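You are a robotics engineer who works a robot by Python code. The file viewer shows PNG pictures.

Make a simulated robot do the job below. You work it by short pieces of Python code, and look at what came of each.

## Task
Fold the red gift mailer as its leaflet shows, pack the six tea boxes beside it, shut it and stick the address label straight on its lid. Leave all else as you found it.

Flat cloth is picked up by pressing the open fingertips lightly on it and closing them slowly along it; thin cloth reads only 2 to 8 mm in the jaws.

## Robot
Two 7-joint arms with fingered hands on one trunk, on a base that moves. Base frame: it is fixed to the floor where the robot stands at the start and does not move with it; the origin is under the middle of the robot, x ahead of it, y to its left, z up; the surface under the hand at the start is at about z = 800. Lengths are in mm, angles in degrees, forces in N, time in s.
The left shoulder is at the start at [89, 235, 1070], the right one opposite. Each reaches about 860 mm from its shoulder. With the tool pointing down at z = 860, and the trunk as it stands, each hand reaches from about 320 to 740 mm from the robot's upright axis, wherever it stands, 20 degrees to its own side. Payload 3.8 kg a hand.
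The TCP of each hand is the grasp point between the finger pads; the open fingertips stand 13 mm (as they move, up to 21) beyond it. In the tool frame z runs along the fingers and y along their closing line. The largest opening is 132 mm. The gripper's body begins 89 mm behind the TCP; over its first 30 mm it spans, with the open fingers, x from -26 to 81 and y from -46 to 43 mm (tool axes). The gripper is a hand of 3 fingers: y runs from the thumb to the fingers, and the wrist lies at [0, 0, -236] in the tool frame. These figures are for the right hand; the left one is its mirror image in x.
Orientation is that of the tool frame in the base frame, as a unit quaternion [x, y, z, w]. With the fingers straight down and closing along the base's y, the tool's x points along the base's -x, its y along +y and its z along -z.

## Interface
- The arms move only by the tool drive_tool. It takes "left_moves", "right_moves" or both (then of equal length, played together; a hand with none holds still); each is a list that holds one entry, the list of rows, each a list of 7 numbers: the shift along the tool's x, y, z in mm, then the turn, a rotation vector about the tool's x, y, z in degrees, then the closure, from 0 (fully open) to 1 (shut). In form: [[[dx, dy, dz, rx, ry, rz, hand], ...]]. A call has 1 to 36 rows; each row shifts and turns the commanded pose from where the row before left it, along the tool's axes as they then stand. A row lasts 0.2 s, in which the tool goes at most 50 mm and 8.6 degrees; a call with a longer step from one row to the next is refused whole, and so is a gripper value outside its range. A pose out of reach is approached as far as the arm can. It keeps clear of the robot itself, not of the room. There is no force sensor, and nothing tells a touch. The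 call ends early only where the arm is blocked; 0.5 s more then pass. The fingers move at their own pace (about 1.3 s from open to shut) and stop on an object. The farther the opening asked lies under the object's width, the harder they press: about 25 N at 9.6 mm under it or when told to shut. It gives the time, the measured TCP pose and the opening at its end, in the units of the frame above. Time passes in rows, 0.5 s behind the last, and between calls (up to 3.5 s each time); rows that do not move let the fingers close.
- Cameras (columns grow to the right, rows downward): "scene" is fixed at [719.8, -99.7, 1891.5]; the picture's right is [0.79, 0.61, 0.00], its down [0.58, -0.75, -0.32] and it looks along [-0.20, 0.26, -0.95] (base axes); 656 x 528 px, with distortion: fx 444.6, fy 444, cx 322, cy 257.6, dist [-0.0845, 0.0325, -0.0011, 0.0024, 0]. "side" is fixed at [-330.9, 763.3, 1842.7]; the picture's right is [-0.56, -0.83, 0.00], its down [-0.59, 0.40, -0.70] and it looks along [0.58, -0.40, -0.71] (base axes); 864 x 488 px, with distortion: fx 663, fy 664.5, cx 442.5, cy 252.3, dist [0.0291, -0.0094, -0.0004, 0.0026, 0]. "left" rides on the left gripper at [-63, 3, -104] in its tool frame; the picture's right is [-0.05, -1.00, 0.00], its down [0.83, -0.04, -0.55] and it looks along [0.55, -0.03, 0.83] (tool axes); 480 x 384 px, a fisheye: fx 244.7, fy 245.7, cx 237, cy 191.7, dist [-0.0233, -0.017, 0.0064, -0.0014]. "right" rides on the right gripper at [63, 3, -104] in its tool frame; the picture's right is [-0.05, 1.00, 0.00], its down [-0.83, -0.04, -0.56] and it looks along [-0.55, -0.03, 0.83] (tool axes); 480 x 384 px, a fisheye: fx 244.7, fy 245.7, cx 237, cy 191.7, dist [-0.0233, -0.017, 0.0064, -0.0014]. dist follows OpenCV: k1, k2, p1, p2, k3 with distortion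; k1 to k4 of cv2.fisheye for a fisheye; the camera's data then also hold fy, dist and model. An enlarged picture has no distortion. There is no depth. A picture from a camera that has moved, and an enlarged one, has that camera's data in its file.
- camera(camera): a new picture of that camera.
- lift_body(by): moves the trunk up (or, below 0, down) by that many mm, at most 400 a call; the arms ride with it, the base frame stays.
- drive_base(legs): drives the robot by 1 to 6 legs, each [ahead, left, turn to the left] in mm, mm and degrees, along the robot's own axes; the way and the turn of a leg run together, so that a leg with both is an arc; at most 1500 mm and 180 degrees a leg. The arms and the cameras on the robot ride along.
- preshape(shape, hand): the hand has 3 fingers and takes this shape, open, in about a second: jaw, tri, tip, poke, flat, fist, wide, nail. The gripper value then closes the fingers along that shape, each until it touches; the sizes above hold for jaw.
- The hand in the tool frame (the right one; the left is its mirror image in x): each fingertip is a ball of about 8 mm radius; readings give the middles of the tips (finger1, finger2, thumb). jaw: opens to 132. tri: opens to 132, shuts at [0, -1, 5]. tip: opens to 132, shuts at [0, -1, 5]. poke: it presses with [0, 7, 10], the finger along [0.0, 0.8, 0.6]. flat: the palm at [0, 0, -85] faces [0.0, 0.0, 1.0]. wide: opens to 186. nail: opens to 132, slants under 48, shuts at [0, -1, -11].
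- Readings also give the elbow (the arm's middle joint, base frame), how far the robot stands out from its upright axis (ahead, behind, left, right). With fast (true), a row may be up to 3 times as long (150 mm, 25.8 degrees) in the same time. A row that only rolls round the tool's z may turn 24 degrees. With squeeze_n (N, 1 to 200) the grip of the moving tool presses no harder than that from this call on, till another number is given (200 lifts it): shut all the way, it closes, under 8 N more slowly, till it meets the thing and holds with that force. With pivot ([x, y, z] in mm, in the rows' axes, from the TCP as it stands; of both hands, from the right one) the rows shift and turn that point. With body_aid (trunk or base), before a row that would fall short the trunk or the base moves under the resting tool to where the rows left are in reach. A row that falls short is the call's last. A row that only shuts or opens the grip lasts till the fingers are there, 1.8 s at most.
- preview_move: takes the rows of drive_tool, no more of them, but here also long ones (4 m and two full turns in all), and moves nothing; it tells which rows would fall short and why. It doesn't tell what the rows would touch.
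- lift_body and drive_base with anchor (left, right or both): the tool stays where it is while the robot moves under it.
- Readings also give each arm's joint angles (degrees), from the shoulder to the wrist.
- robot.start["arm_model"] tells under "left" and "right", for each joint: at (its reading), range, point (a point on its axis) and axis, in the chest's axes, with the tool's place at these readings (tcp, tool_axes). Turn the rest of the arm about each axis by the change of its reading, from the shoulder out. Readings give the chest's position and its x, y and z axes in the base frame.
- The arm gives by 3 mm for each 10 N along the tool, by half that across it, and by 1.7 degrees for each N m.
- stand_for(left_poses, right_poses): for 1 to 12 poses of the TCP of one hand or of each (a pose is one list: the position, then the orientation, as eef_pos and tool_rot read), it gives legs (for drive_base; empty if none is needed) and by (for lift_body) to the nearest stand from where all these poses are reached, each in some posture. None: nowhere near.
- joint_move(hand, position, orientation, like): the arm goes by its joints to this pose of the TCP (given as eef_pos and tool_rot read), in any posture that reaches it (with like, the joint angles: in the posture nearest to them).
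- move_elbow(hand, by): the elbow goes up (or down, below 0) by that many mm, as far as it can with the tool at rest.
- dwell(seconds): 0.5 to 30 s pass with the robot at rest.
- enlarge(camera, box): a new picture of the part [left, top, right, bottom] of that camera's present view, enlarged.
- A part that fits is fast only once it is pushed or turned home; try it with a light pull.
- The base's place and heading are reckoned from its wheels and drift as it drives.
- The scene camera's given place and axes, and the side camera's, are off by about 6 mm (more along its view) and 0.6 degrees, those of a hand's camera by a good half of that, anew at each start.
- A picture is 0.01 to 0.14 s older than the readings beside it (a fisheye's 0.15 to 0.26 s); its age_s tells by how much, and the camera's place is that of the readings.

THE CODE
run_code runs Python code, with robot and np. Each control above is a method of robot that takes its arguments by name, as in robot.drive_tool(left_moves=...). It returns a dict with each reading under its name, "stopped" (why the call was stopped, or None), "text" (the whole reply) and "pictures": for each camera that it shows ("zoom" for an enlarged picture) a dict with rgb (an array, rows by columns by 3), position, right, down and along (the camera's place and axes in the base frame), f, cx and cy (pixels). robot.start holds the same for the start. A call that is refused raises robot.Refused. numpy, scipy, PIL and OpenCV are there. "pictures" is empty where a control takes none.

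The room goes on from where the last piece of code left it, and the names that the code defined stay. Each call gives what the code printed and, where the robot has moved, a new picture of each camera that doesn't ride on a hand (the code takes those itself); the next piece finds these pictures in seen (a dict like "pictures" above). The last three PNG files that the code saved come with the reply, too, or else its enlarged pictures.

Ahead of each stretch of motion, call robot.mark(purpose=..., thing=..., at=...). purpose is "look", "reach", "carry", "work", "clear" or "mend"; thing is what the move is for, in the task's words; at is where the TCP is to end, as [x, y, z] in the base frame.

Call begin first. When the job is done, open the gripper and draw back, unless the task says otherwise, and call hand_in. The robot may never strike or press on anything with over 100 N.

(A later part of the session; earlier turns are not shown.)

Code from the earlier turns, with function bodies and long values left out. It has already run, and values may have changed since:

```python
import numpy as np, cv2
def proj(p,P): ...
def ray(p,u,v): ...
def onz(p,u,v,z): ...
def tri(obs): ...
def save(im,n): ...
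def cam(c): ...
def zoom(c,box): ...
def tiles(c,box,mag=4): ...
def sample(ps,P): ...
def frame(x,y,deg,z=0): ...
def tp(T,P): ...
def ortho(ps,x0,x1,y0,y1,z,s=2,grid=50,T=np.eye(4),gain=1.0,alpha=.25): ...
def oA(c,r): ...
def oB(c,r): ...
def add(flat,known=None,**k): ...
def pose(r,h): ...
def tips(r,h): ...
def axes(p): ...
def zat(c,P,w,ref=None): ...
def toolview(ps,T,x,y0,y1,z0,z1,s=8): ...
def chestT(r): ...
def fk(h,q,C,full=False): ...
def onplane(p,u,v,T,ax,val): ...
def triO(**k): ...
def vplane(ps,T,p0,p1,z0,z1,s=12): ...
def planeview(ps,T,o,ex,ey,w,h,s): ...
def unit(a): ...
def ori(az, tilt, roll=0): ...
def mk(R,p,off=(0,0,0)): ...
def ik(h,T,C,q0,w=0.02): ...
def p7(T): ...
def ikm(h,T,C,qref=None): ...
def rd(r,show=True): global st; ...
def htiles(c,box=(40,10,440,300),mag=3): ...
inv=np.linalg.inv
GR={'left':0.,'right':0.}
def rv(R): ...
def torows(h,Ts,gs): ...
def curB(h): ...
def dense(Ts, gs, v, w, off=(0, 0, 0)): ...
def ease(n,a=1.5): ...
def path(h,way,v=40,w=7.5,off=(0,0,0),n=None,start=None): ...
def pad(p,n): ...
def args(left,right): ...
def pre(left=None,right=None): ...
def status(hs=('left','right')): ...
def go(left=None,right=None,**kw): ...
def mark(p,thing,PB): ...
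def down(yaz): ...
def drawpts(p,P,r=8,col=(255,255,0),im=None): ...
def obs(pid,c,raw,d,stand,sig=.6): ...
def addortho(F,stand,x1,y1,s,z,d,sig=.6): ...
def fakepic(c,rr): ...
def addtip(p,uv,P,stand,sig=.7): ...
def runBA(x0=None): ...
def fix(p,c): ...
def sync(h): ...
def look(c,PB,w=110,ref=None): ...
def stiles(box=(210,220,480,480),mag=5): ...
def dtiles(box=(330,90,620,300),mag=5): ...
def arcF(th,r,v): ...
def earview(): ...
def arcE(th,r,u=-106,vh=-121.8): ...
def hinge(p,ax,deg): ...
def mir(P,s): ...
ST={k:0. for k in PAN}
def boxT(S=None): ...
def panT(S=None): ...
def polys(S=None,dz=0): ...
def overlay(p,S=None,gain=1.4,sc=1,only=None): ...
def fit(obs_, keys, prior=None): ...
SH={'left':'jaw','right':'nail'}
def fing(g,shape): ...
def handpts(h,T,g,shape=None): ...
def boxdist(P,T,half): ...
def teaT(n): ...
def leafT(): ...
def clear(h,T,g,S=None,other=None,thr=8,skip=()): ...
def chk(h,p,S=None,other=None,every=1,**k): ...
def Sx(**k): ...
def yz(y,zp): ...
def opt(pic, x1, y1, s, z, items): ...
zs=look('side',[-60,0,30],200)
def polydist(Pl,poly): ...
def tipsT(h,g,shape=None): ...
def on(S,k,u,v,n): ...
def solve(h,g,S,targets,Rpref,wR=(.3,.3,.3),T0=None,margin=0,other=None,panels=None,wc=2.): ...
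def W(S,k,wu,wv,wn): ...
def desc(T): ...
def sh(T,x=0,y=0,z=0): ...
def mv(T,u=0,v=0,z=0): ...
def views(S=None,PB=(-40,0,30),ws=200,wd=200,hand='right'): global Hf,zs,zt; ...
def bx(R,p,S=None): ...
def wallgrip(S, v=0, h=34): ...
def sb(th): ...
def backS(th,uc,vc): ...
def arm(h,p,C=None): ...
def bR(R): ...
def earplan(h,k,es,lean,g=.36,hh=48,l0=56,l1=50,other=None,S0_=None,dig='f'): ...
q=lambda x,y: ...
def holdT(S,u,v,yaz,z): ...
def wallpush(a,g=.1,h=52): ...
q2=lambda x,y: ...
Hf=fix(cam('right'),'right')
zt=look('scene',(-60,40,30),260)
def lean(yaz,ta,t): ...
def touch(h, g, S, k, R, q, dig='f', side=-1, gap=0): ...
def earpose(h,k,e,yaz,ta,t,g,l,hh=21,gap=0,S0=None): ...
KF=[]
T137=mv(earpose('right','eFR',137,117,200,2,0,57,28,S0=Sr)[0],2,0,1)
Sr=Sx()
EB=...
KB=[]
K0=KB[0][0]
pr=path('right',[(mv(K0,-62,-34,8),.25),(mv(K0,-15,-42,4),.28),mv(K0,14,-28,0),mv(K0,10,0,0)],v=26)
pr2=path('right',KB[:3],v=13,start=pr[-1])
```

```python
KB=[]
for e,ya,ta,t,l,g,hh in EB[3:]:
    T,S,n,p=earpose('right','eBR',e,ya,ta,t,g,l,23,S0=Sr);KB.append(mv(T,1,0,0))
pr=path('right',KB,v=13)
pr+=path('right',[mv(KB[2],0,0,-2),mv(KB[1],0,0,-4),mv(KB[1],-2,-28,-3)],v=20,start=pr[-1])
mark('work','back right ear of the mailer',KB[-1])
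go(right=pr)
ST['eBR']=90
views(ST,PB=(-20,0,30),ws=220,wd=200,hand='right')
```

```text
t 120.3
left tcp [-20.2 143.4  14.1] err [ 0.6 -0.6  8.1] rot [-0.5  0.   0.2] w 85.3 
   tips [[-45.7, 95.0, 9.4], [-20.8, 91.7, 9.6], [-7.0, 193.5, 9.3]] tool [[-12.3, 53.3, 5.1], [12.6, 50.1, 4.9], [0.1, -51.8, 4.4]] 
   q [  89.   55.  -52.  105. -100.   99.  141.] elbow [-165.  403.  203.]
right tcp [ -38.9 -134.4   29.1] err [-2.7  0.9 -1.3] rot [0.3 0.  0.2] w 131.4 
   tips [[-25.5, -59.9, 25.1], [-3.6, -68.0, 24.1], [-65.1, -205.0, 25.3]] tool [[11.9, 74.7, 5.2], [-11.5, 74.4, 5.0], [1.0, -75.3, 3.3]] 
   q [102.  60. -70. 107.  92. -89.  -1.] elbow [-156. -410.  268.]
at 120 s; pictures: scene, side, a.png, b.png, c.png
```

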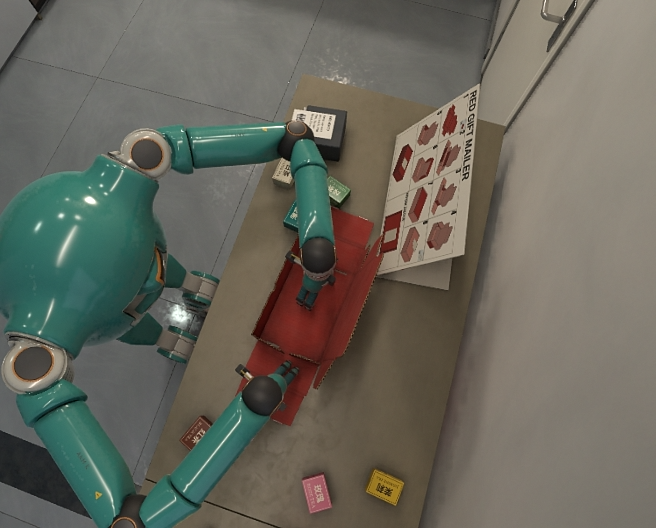

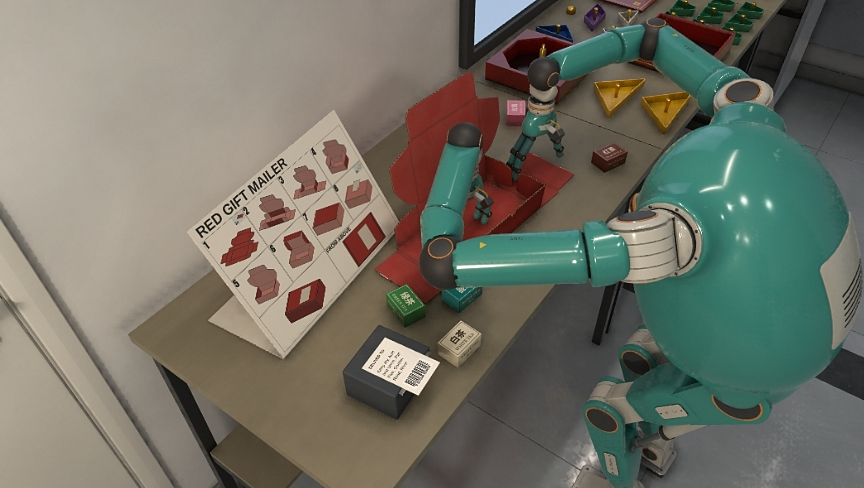

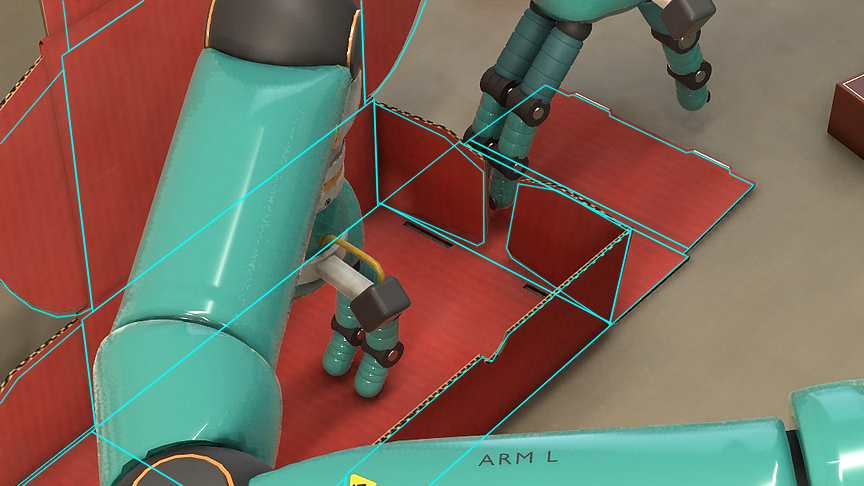

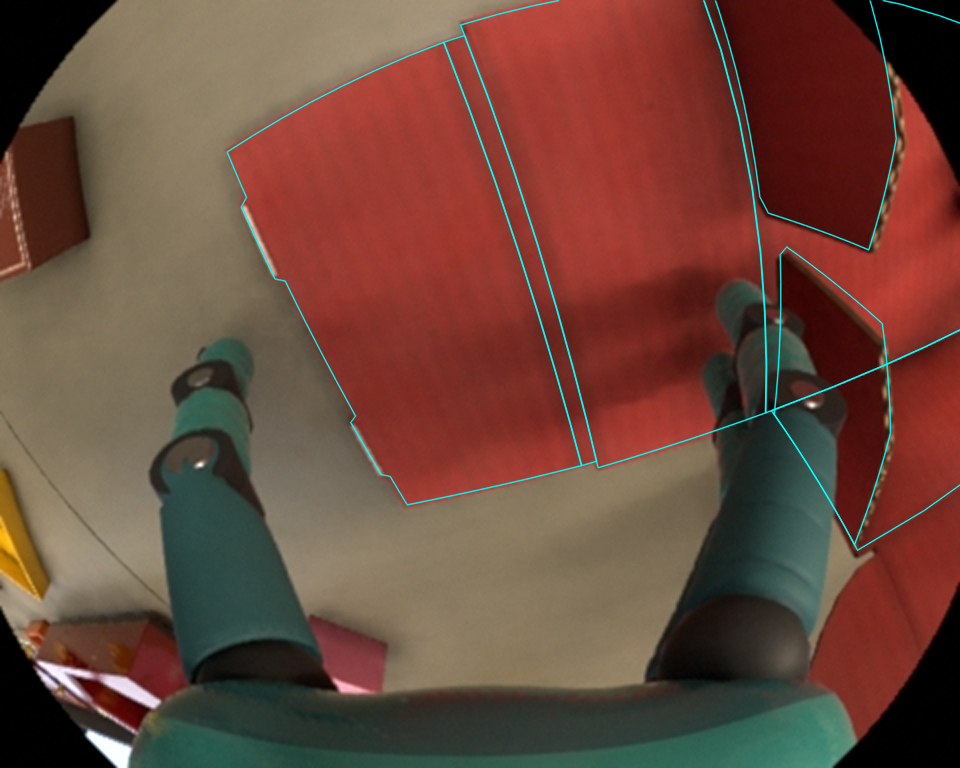

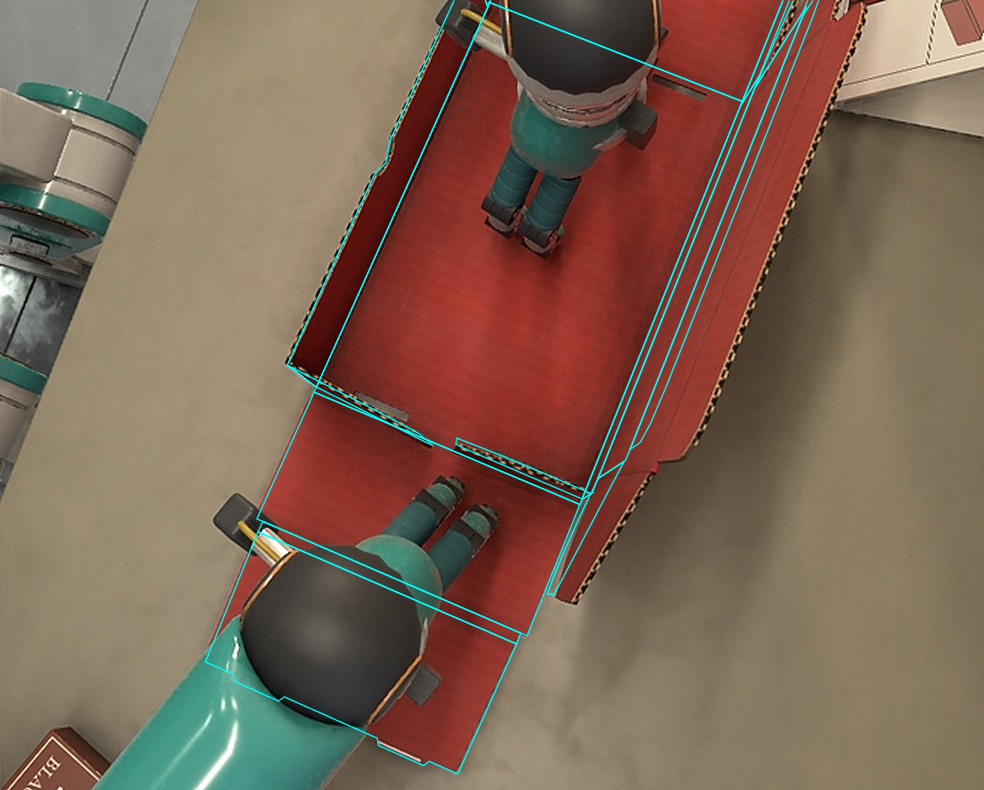

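```python
fit([(zt,'eBR',(134,-195,-1),q(459,446)),(zt,'B',(152.5,-120.2,-1),q(590,494)),(Hf,'B',(152.5,-120.2,-1),q2(862,556)),(Hf,'eBR',(134,-195,-1),q2(880,345)),(Hf,'eBR',(86.5,-195,-2),q2(781,254)),(zt,'tuck',(306.6,-107.2,0),q(656,467)),(zs,'tuck',(306.6,107.2,0),(42,40))],['B','eBR','lid'])
ST['tuck']=-1
SH['right']='jaw'
G0=wallgrip(ST,v=25,h=40);print(desc(G0))
L0=curB('left')
pl=[(mv(L0,0,0,9),.35),(mv(L0,0,0,24),.35)]
Tup=G0@sh(np.eye(4),0,0,-58)
pl+=path('left',[(mk(down(240),[-45,138,92]),.4),(Tup,.55),(G0,.55)],v=30,w=8,start=pl[-1])
print(len(pl));chk('left',pl,thr=10,skip=('floor',))
for x in arm('left',pl)[::3]: print(x)
S2=Sx(u=-22,v=45,yaw=0)
def Rtilt(t,S): return boxT(S)[:3,:3]@ori(90,t)
def sidestate(S0,s,phi,side='R'):
    S=dict(S0);S['S'+side]=s;S['T'+side]=phi/2;S['I'+side]=phi/2;return S
for s,phi,l in ((8,6,46),(14,10,46),(25,18,48),(45,30,52),(65,40,55)):
    S=sidestate(S2,s,phi);T,n,p=touch('right',.9,S,'IR',Rtilt(55,S2),(0,-203-l))
    print(s,phi,'end z',on(S,'IR',0,-274.3,0).round(),desc(T),n,p,clear('right',T,.9,S,thr=12,other=(wallgrip(S2,25,40),1)),arm('right',[(T,.9)])[0])
```

```text
{'B': 83.0, 'eBR': 88.1, 'lid': -2.6} res [-0.9 -0.4  4.3  0.9 -2.8 -0.3 -0.7 -2.1 -0.4 -0.1  2.7 -2.3  2.   1. ]
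tcp [-113.  117.   46.] tilt 4 toward -4 yaz 176
16
0 {'table:f1tip': 3.2, 'table:f1d': 8.5, 'table:f2tip': 3.2, 'table:f2d': 8.5, 'table:thtip': 3.2, 'table:thd': 8.5, 'SL:thtip': 9.4}
(array([  89.,   55.,  -53.,  105., -100.,  100.,  142.]), array([-165.,  402.,  206.]), np.float64(0.0))
(array([ 94.,  56., -49., 108., -94., 105., 137.]), array([-159.,  402.,  231.]), np.float64(0.0))
(array([ 96.,  57., -48., 114., -90., 108., 122.]), array([-158.,  402.,  243.]), np.float64(0.0))
(array([ 96.,  57., -47., 121., -89., 108., 105.]), array([-158.,  402.,  244.]), np.float64(0.0))
(array([ 96.,  57., -46., 127., -89., 108.,  88.]), array([-158.,  402.,  245.]), np.float64(0.0))
(array([ 90.,  56., -51., 128., -98., 103.,  84.]), array([-166.,  407.,  212.]), np.float64(0.0))
8 6 end z [ -22. -226.   30.] tcp [ -22. -227.  -35.] tilt 55 toward 90 yaz 90 f1p [ -12. -283.   -9.] {'table:f1tip': -32.3, 'table:f1d': -28.7, 'table:f1m': -18.3, 'table:f2tip': -32.3, 'table:f2d': -28.7, 'table:f2m': -18.3, 'table:thtip': -57.0, 'table:thd': -54.7, 'table:thm': -53.7, 'table:thp': -55.2, 'table:palm': -13.9, 'table:wrist': 7.7, 'IR:f1m': 3.7, 'IR:f1p': -0.0, 'IR:f2m': 3.7, 'IR:f2p': -0.0} (array([ 47.,  66., -23.,  89., 120., -71., -80.]), array([-308., -505.,  129.]), np.float64(0.1))
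14 10 end z [ -22. -221.   50.] tcp [ -22. -224.   -0.] tilt 55 toward 90 yaz 90 f1m [ -12. -282.  -10.] {'table:f1tip': 2.4, 'table:f1d': 5.9, 'table:f2tip': 2.4, 'table:f2d': 5.9, 'table:thtip': -22.4, 'table:thd': -20.1, 'table:thm': -19.1, 'table:thp': -20.5, 'IR:f1m': 0.0, 'IR:f1p': 3.9, 'IR:f2m': 0.0, 'IR:f2p': 3.9} (array([ 48.,  68., -21.,  92., 121., -72., -75.]), array([-306., -510.,  141.]), np.float64(0.1))
25 18 end z [ -22. -202.   84.] tcp [ -22. -208.   48.] tilt 55 toward 90 yaz 90 f1m [ -12. -279.  -11.] {'IR:f1tip': 4.4, 'IR:f1d': 3.5, 'IR:f1m': 0.0, 'IR:f2tip': 4.4, 'IR:f2d': 3.5, 'IR:f2m': 0.0} (array([ 51.,  70., -19.,  97., 121., -72., -68.]), array([-298., -512.,  157.]), np.float64(0.1))
45 30 end z [ -22. -152.  127.] tcp [ -22. -169.   96.] tilt 55 toward 90 yaz 90 f1tip [ -12. -255.  -10.] {'IR:f1tip': 0.0, 'IR:f1d': 2.7, 'IR:f1m': 10.7, 'IR:f2tip': 0.0, 'IR:f2d': 2.7, 'IR:f2m': 10.7} (array([ 58.,  71., -21., 102., 121., -70., -58.]), array([-278., -507.,  176.]), np.float64(0.1))
65 40 end z [-22. -91. 143.] tcp [ -22. -118.  120.] tilt 55 toward 90 yaz 90 f1tip [ -12. -258.  -10.] {'IR:f1tip': -0.0, 'IR:f1d': 4.7, 'IR:f2tip': -0.0, 'IR:f2d': 4.7, 'IR:thtip': 10.3} (array([ 67.,  69., -28., 105., 119., -66., -50.]), array([-250., -493.,  188.]), np.float64(0.1))
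at 120 s; pictures: none, as the robot has not moved
```

```python
S2=Sx(u=-14,v=45,yaw=-1)
Tf,n,p=touch('right',.9,sidestate(S2,22,15),'IR',Rtilt(55,S2),(0,-203-50));print(desc(Tf),n,p)
Tw=mv(Tf,0,-48,-4)
R0=curB('right')
pr=path('right',[(mv(R0,10,-50,16),.2),(Tw,.9)],v=26,w=6.5)
print(len(pr),len(pl));chk('right',pr,thr=12,other=pl)
pre(pl,pad(pr,len(pl)))
```

```text
tcp [ -19. -214.   39.] tilt 55 toward 89 yaz 89 f1m [ -12. -281.  -10.]
14 16
every row is in reach
left fingertips at the last pose, as now bent (base frame): [[417.0, 57.0, 838.0], [426.0, 35.0, 838.0], [521.0, 73.0, 847.0]]
right fingertips at the last pose, as now bent (base frame): [[656.0, -231.0, 894.0], [679.0, -224.0, 894.0], [694.0, -309.0, 773.0]]
at 120 s; pictures: scene, side
```

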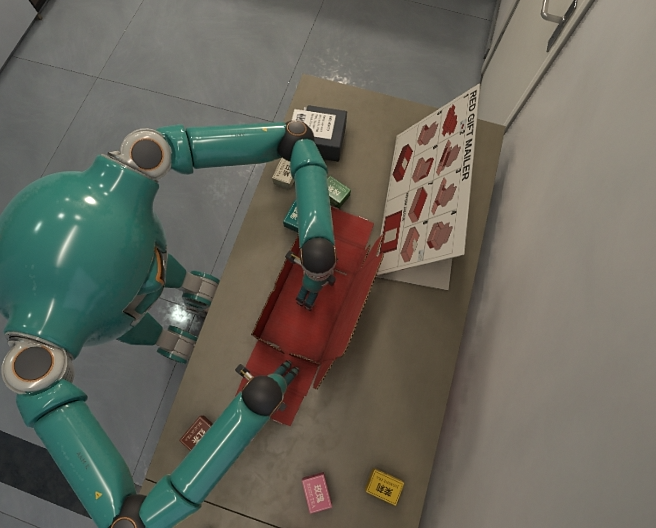

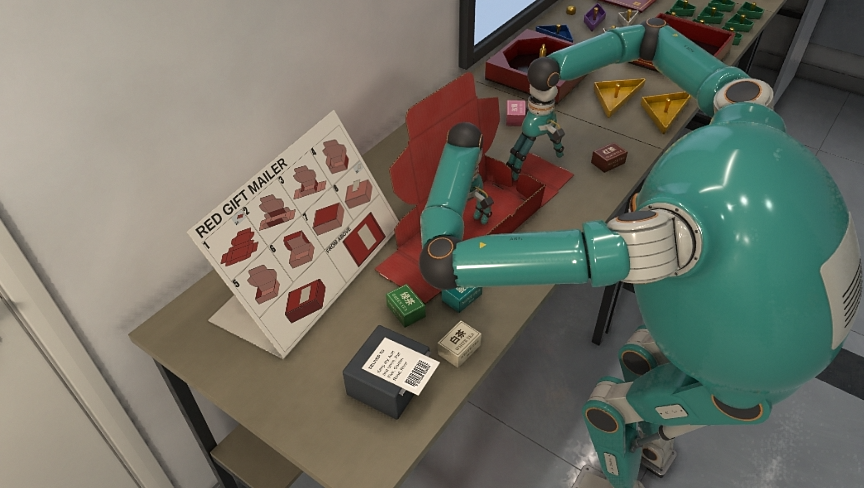

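```python
mark('reach','front wall and right side flap of the mailer',G0)
rd(robot.preshape(shape='jaw',hand='right'));GR['right']=0
pr=path('right',[(mk(bR(ori(78,12)),R0[:3,3]+[10,-48,20]),.8),(mv(Tw,0,4,14),.9),(Tw,.9)],v=26,w=6.5)
print(len(pr));chk('right',pr,thr=12,other=pl)
go(left=pl,right=pr)
views(ST,PB=(-60,60,30),ws=300,wd=260,hand='left')
```

```text
16
t 124.8
left tcp [-114.7  119.    46.3] err [-1.2  1.9  0.6] rot [ 0.2  0.4 -0.1] w 59.3 
   tips [[-151.3, 133.1, 38.6], [-153.2, 109.1, 38.4], [-75.7, 116.0, 44.8]] tool [[-11.6, 37.9, 5.1], [12.4, 38.2, 5.2], [0.4, -38.9, 4.2]] 
   q [ 97.  60. -59. 129. -94.  96.  85.] elbow [-164.  414.  247.]
right tcp [ -21.4 -261.9   34.1] err [-2.9  0.5 -0.9] rot [-0.1 -0.   0.2] w 14.4 
   tips [[-33.6, -249.1, 44.0], [-9.2, -248.7, 43.4], [-21.3, -267.6, 18.3]] tool [[12.4, 15.4, 4.6], [-12.0, 15.3, 5.6], [-0.2, -16.2, 4.5]] 
   q [ 63.  87. -48.  92. 145. -63. -89.] elbow [-306. -536.  247.]
at 125 s; pictures: scene, side, a.png, b.png, c.png
```

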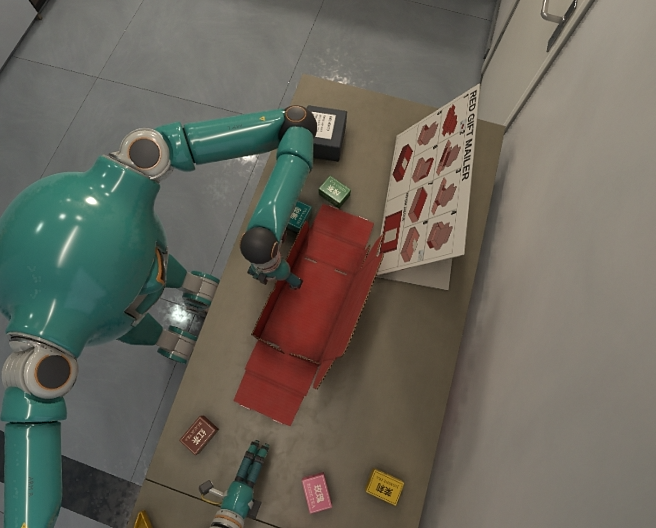

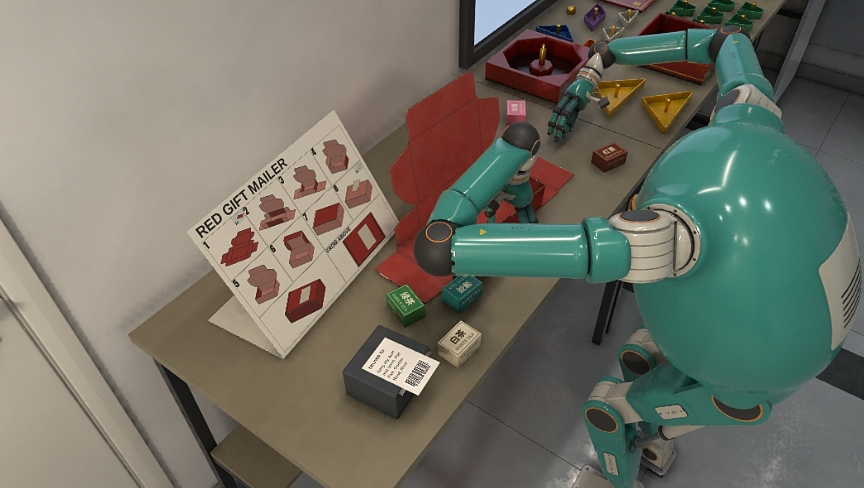

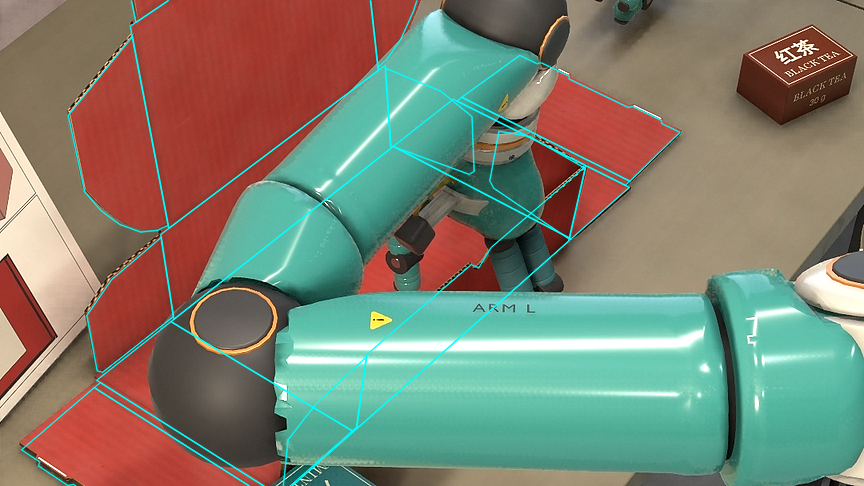

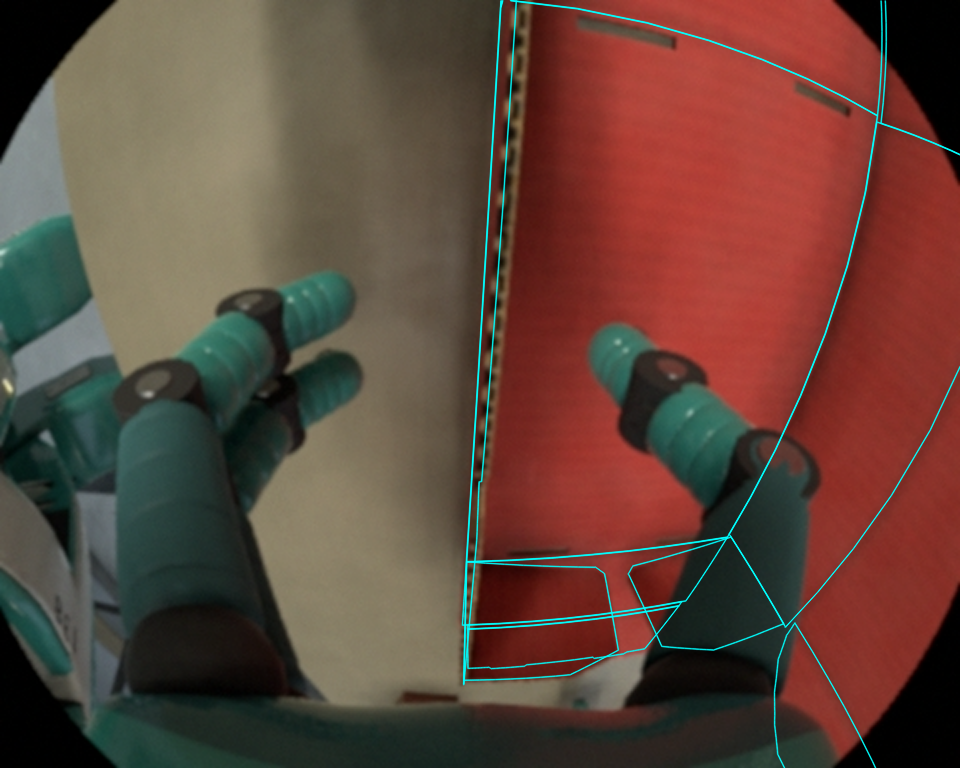

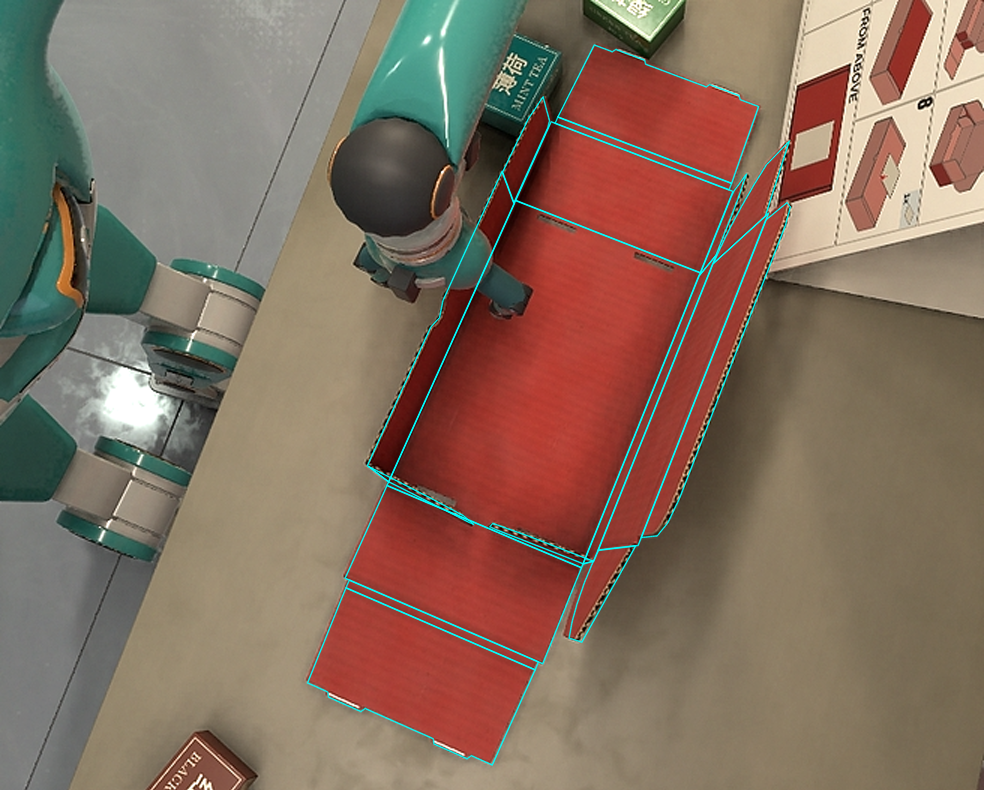

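```python
G1=mv(G0,2.5,-1,0)
mark('carry','red mailer blank, tilted to lift its right flap',wallgrip(S2,25,40))
go(left=[(G1,.7),(G1,1.)],squeeze_n=32)
GRel=inv(boxT(ST))@G1
def rolled(S,a,sgn=1):
    S=dict(S);S['rx']=-a*sgn;S['z']=1+max(0,193*np.sin(np.radians(a))-1);S['v']=S['v']+sgn*193*(1-np.cos(np.radians(a)));return S
Sm=Sx(u=-25,v=76,yaw=-3)
pl=path('left',[boxT(rolled(Sm,4))@GRel,boxT(rolled(S2,9.5))@GRel],v=12,w=2.5)
print(len(pl));go(left=pl)
S2r=rolled(S2,9.5);S2r['SL']=5
views(S2r,PB=(-20,-60,30),ws=300,wd=260,hand='right')
```

```text
t 127.4
left tcp [-111.5  118.    44.9] err [-0.6  1.9 -0.8] rot [0.2 0.4 0. ] w 0.0 
   tips [[-116.8, 130.4, 38.9], [-118.5, 106.2, 39.3], [-102.6, 117.2, 41.4]] tool [[-12.0, 6.4, 5.6], [12.2, 6.6, 5.1], [0.2, -8.7, 4.1]] 
   q [ 97.  60. -59. 128. -94.  96.  85.] elbow [-163.  413.  251.]
right tcp [ -21.4 -261.9   33.9] err [-2.9  0.5 -1.1] rot [-0.2 -0.2  0. ] w 14.4 
   tips [[-33.6, -249.1, 43.8], [-9.2, -248.7, 43.2], [-21.3, -267.6, 18.1]] tool [[12.4, 15.4, 4.6], [-12.0, 15.3, 5.6], [-0.2, -16.2, 4.5]] 
   q [ 63.  87. -48.  92. 145. -63. -89.] elbow [-306. -536.  247.]
6
t 129.1
left tcp [-94.7  83.1  70.5] err [ 1.   2.8 -1.5] rot [0.1 0.3 0.1] w 0.0 
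   tips [[-101.1, 94.5, 64.4], [-101.1, 70.2, 67.0], [-87.1, 81.8, 66.8]] tool [[-12.2, 6.8, 3.7], [12.2, 6.6, 5.1], [0.5, -7.3, 4.4]] 
   q [ 97.  59. -54. 125. -92.  91.  85.] elbow [-160.  409.  245.]
right tcp [ -21.5 -261.8   34. ] err [-3.   0.6 -1. ] rot [-0.2 -0.2  0. ] w 14.4 
   tips [[-33.7, -249.0, 43.9], [-9.3, -248.6, 43.3], [-21.3, -267.5, 18.2]] tool [[12.4, 15.4, 4.6], [-12.0, 15.3, 5.6], [-0.2, -16.2, 4.5]] 
   q [ 63.  87. -48.  92. 145. -63. -89.] elbow [-306. -536.  247.]
at 129 s; pictures: scene, side, a.png, b.png, c.png
```

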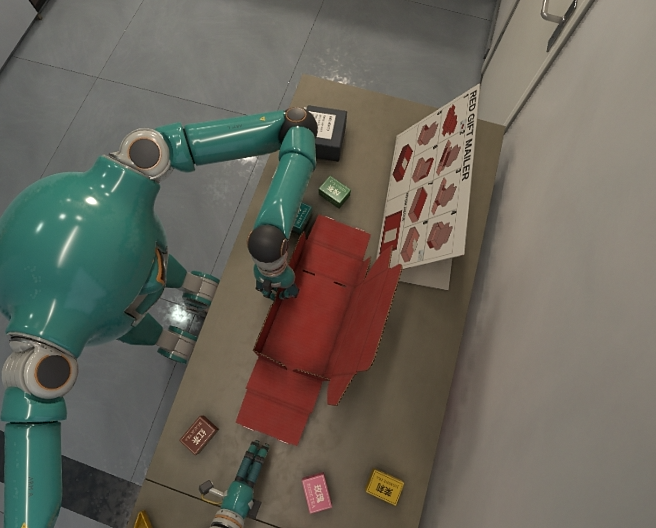

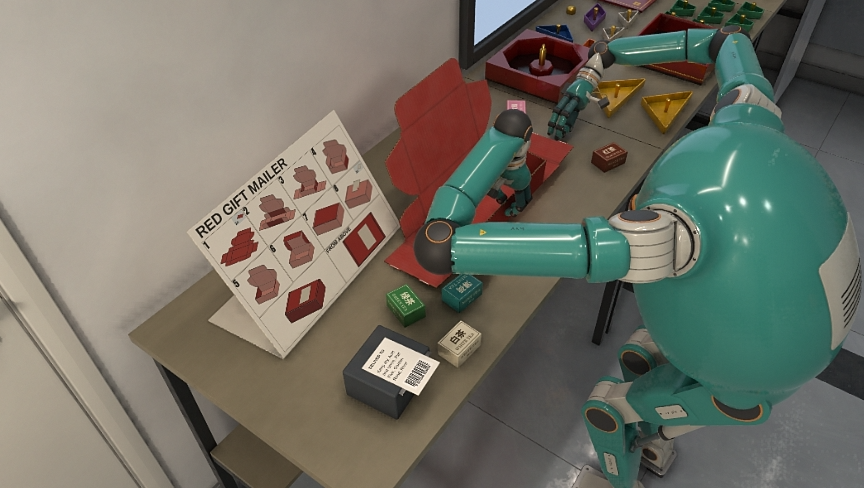

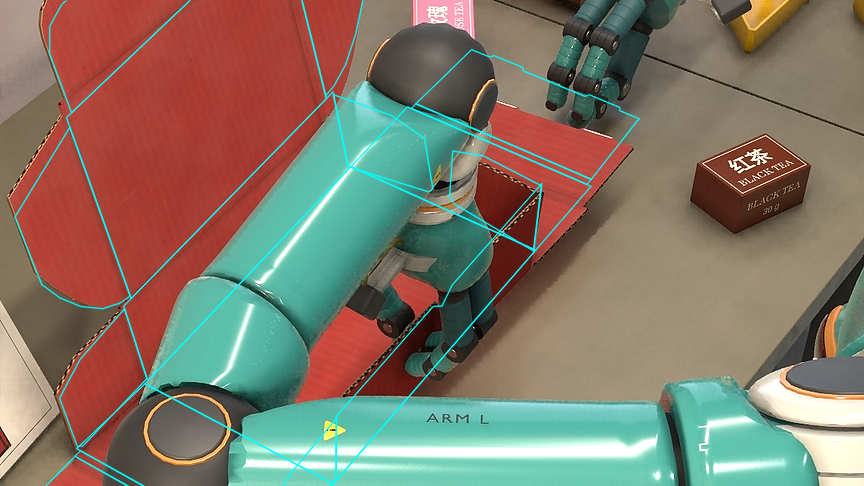

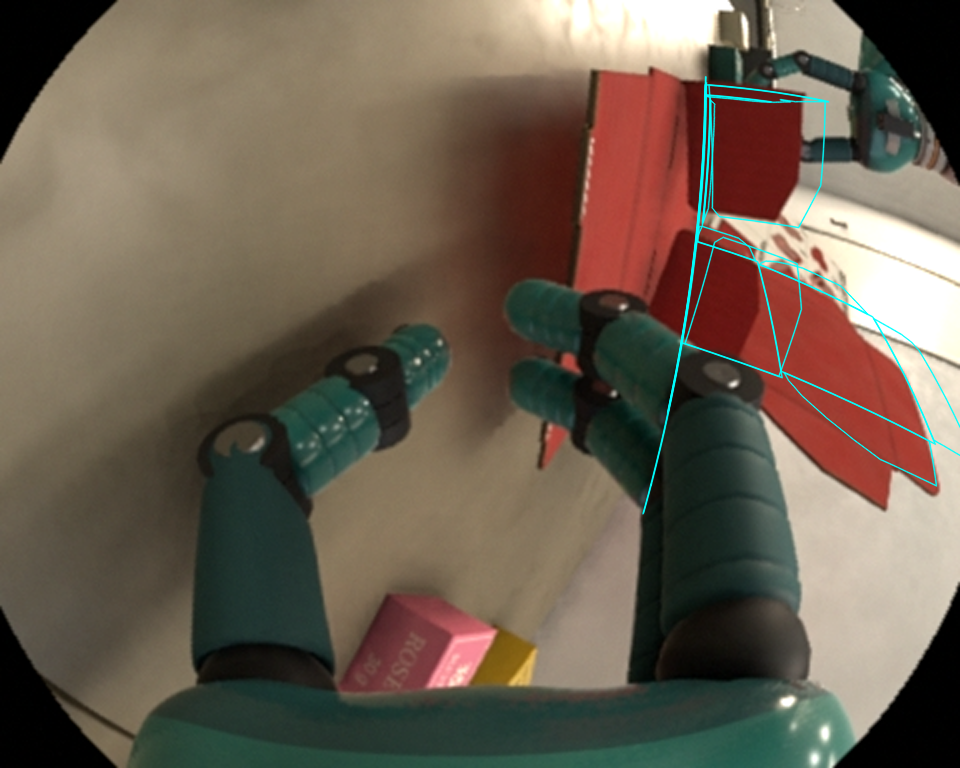

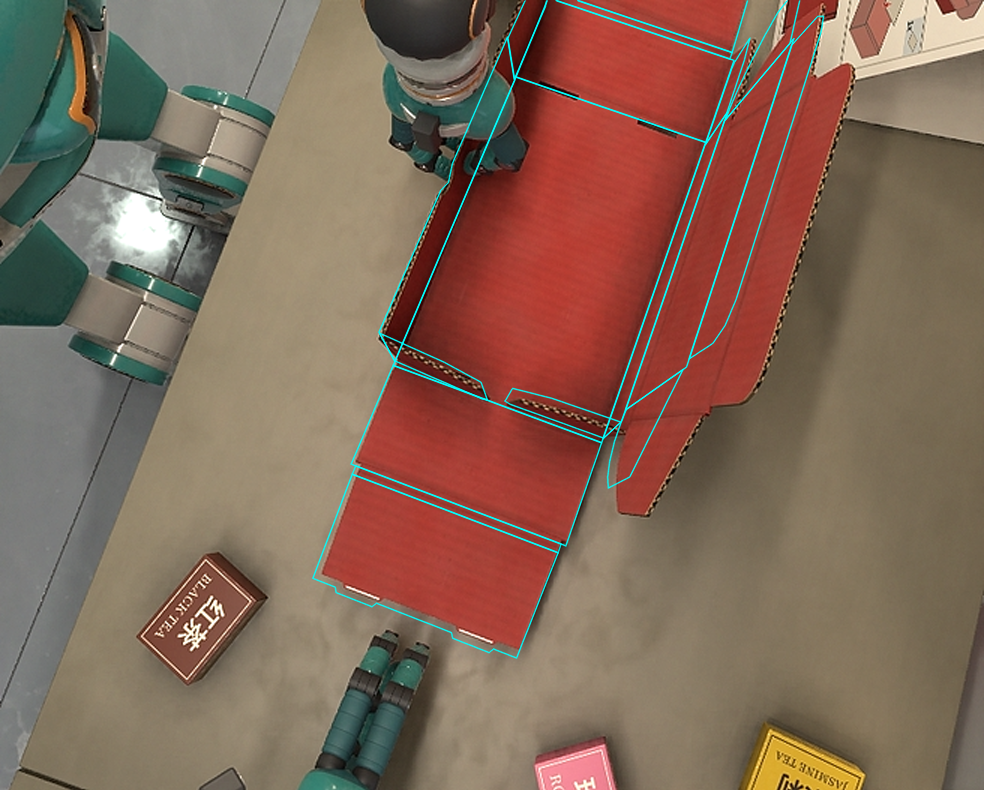

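```python
ST0=dict(ST);ST.update(S2r)
fit([(Hf,'IR',(-73.3,-274.3),q2(595,72)),(Hf,'IR',(73.3,-274.3),q2(541,467)),(Hf,'SR',(-79.8,-197),q2(653,69)),(Hf,'F',(-151.7,-120.2),q2(803,92)),(zs,'IR',(-73.3,-274.3),(633,148)),(zs,'F',(-151.7,-120.2),(541,188)),
(zt,'IR',(-73.3,-274.3),q(322,570)),(zt,'IR',(73.3,-274.3),q(521,648)),(zt,'SR',(79.8,-197),q(567,540)),(zt,'F',(-151.7,-120.2),q(382,345)),(zt,'floor',(-42,117),q(563,93)),(zt,'floor',(42,117),q(655,127))],['u','v','z','yaw','rx','ry','SR','F'])
print([on(ST,'IR',u,-274.3,-2.2).round() for u in (-73,-20,20,73)])
save(overlay(Hf,ST,sc=2),'b')
```

```text
{'u': -14.9, 'v': 51.7, 'z': 22.4, 'yaw': -1.3, 'rx': -2.4, 'ry': 6.2, 'SR': 2.0, 'F': 80.9} res [ 1.   0.2 -1.1  1.7  0.   0.6  0.9  3.5 -0.3  3.   0.7  5.1 -0.5  2.8 -1.6  1.  -0.9  1.  -1.2 -1.5 -3.3 -3.4  2.4 -0.4]
[array([ -92., -221.,   45.]), array([ -39., -222.,   39.]), array([   0., -223.,   35.]), array([  53., -224.,   29.])]
at 129 s; pictures: b.png
```

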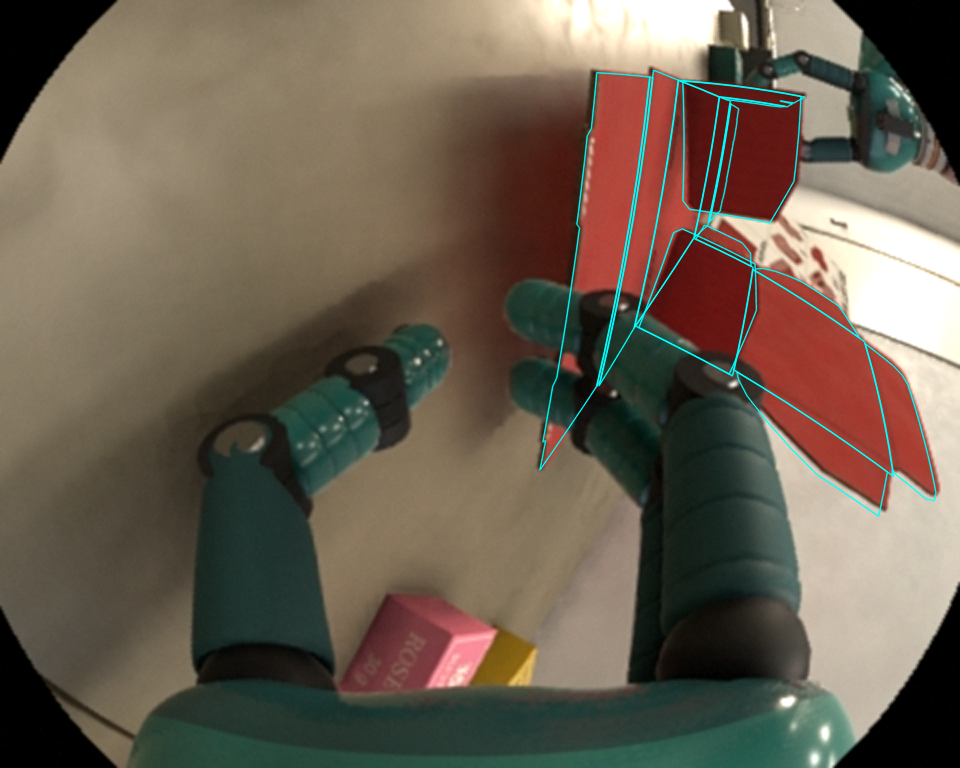

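```python
TL=mv(boxT(rolled(S2,13))@GRel,0,-6,9)
print(desc(curB('left')),desc(TL))
Rr=Rtilt(57,S2)
Tlow=mk(Rr,[-32,-262,10.5],tipsT('right',1)['th'])
print(desc(Tlow),tp(Tlow,tipsT('right',1)['f']),clear('right',Tlow,1,ST,thr=12))
pl=path('left',[TL],v=8,w=2)
pr=[(mv(Tw,0,0,0),1.)]+path('right',[(Tlow,1.)],v=8,start=(Tw,1.))
mark('reach','underside of the right side flap',Tlow)
go(left=pl,right=pr)
Hf=fix(cam('right'),'right');Sg=Sx(z=35,rx=-4,ry=8);save(overlay(Hf,Sg,sc=2),'b')
```

```text
tcp [-96.  80.  72.] tilt 10 toward -66 yaz 180 tcp [-96.  79.  91.] tilt 14 toward -72 yaz -180
tcp [ -32. -262.   20.] tilt 57 toward 89 yaz 89 [ -31.8 -252.7   24.8] {'table:thtip': 3.7, 'table:thd': 5.8, 'table:thm': 3.9, 'table:thp': 2.0}
t 131.0
left tcp [-95.2  80.1  89.5] err [ 0.5  1.1 -1.1] rot [ 0.2  0.2 -0. ] w 0.0 
   tips [[-101.5, 91.2, 82.7], [-101.7, 67.1, 86.8], [-87.6, 78.6, 85.9]] tool [[-12.2, 6.8, 3.7], [12.2, 6.6, 5.1], [0.5, -7.3, 4.4]] 
   q [ 97.  61. -51. 125. -89.  90.  84.] elbow [-167.  419.  251.]
right tcp [ -34.6 -262.9   20.6] err [-2.7 -1.4  0.2] rot [ 0.  -0.2 -0.2] w 0.2 
   tips [[-46.6, -260.5, 19.1], [-23.0, -259.9, 19.2], [-34.4, -262.9, 18.3]] tool [[12.0, -0.1, 2.6], [-11.6, 0.5, 3.5], [-0.2, -1.9, 1.3]] 
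   q [ 59.  87. -47.  93. 148. -62. -93.] elbow [-314. -540.  240.]
at 131 s; pictures: scene, side, b.png
```

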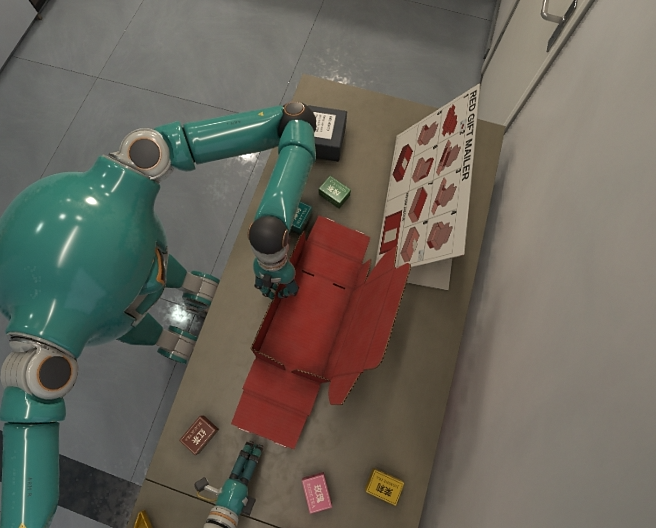

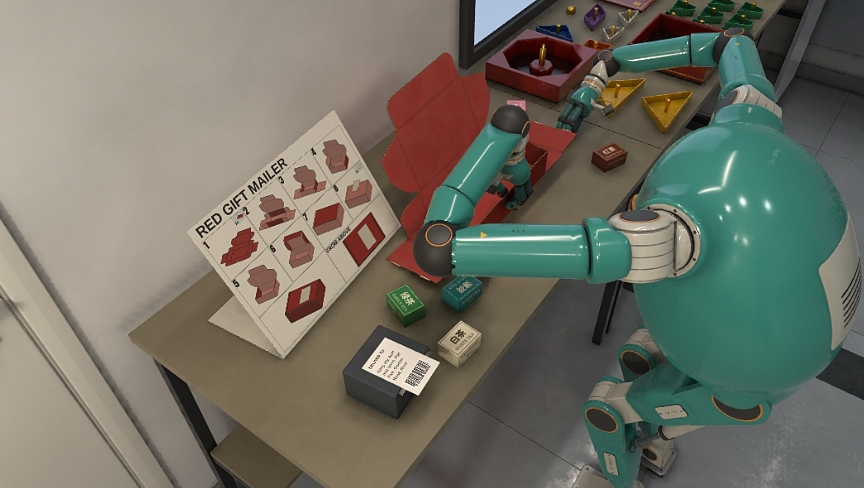

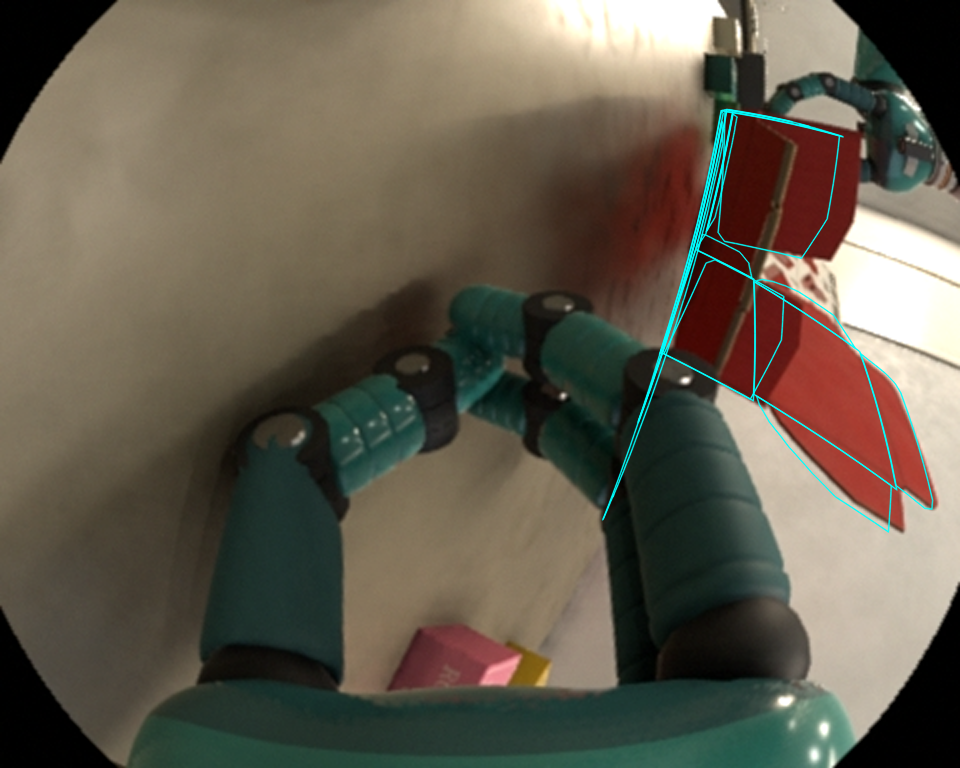

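```python
zs=look('side',(-20,-60,30),260);zt=look('scene',(-20,-60,30),300)
ST.update(z=38,rx=-8,ry=8)
sc_=fix(seen['scene'],'scene');sd_=fix(seen['side'],'side')
fit([(Hf,'IR',(-73.3,-274.3),q2(796,145)),(Hf,'F',(-151.7,-120.2),q2(860,133)),(Hf,'eFR',(-133.6,-195),q2(832,258)),(sc_,'IR',(-73.3,-274.3),(231.5,423)),(sc_,'IR',(73.3,-274.3),(292,447)),(sc_,'IL',(73.3,274.3),(369,234)),(sc_,'IL',(-73.3,274.3),(318,216)),(sd_,'IR',(-73.3,-274.3),(576,133)),(sd_,'IL',(73.3,274.3),(386,259))],['u','v','z','yaw','rx','ry','SR','F','SL'])
print([on(ST,'IR',u,-274.3,-2.2).round() for u in (-73,-20,20,73)])
save(overlay(Hf,ST,sc=2),'b');save(overlay(zt,ST,sc=1.5),'c')
```

```text
{'u': -16.8, 'v': 48.7, 'z': 44.1, 'yaw': -1.5, 'rx': -9.2, 'ry': 4.1, 'SR': -1.6, 'F': 82.0, 'SL': 4.2} res [ 0.6 -0.5  2.5 -0.5 -1.6 -2.  -1.8 -0.2  6.3  2.3  2.   2.  -2.1 -1.2  1.6  2.4 -1.   0.2]
[array([ -94., -221.,   87.]), array([ -41., -222.,   83.]), array([  -1., -223.,   80.]), array([  51., -225.,   76.])]
at 131 s; pictures: b.png, c.png
```

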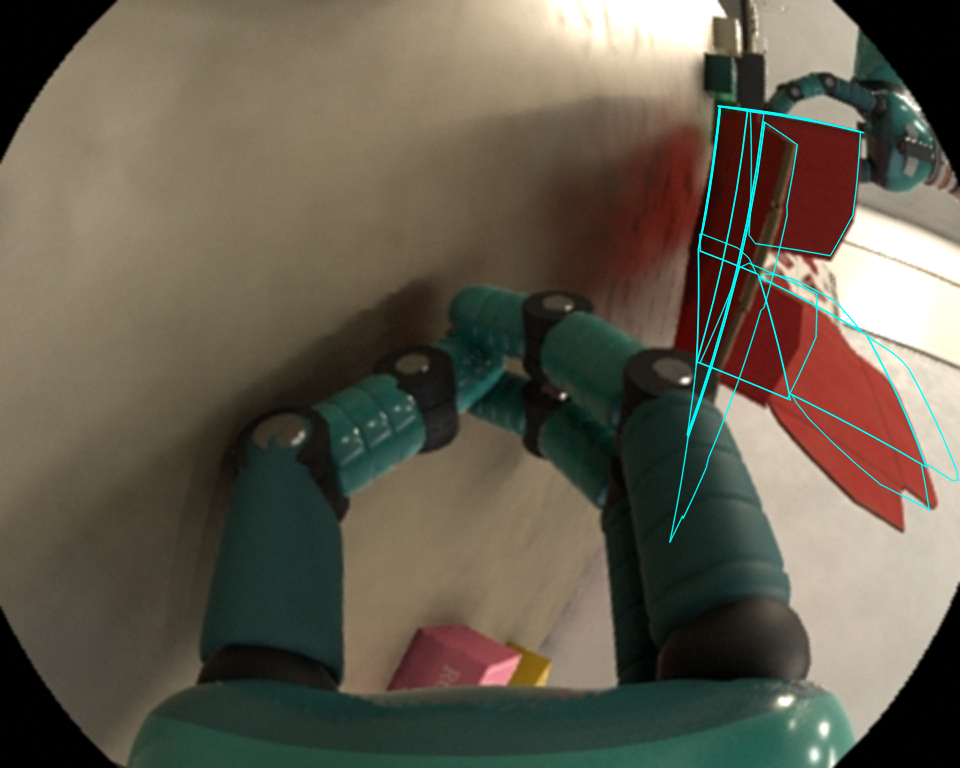

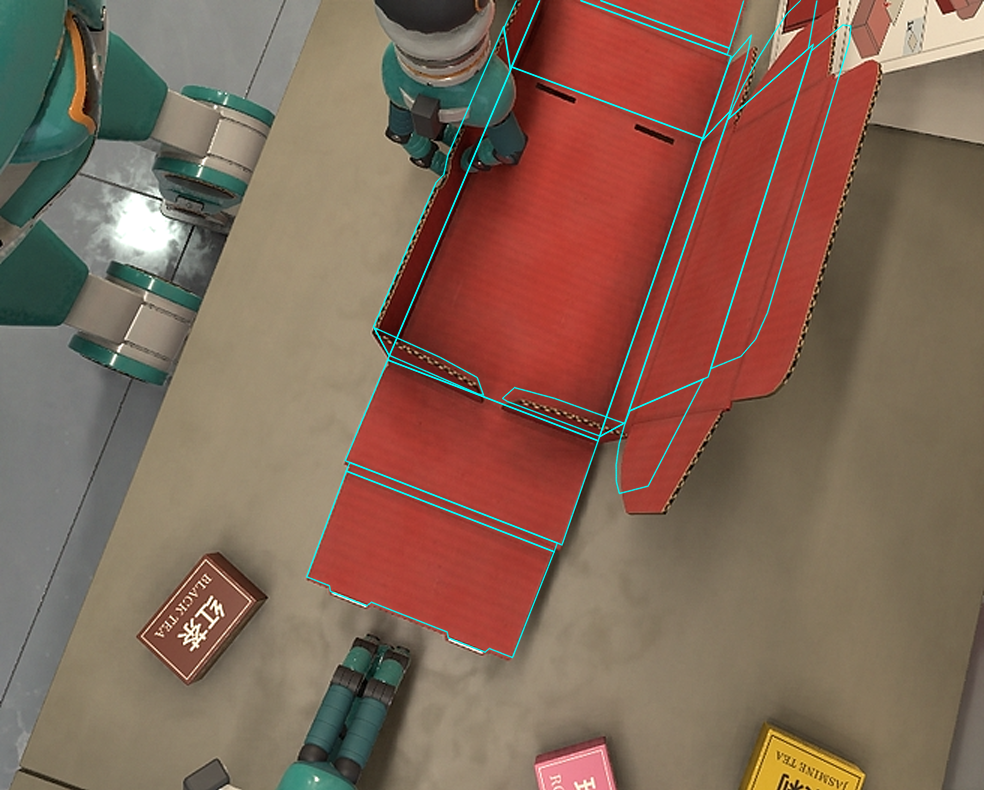

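```python
Tu=mv(Tf,2,7,-9)
pr=path('right',[(Tu,.9)],v=16)
pl=[(curB('left'),1.)]*(len(pr)-1)+path('left',[boxT(rolled(S2,4))@GRel,boxT(S2)@GRel,mv(boxT(S2)@GRel,0,0,-3)],v=10,w=2.5)
print(len(pr),len(pl))
mark('work','right side flap of the mailer',Tu)
go(left=pl,right=pr)
ST.update(S2);ST.update(sidestate(S2,21,14))
views(ST,PB=(-20,-60,30),ws=260,wd=230,hand='right')
```

```text
5 12
t 133.7
left tcp [-94.2  71.5  43.3] err [1.8 0.9 0.6] rot [-0.1 -0.   0. ] w 0.0 
   tips [[-99.9, 83.4, 37.3], [-100.5, 59.4, 37.7], [-87.2, 71.0, 40.1]] tool [[-11.8, 6.4, 5.5], [12.2, 6.6, 5.1], [0.3, -6.7, 3.7]] 
   q [100.  51. -62. 121. -97.  97.  89.] elbow [-138.  368.  242.]
right tcp [ -18.8 -207.2   28.9] err [-2.2  0.3 -1.1] rot [ 0.3 -0.   0.1] w 12.8 
   tips [[-31.0, -194.8, 38.1], [-7.5, -195.5, 37.7], [-18.9, -213.0, 14.9]] tool [[12.4, 14.5, 4.7], [-11.1, 14.0, 4.7], [0.0, -14.8, 3.2]] 
   q [ 66.  83. -50.  97. 140. -57. -82.] elbow [-286. -526.  234.]
at 134 s; pictures: scene, side, a.png, b.png, c.png
```

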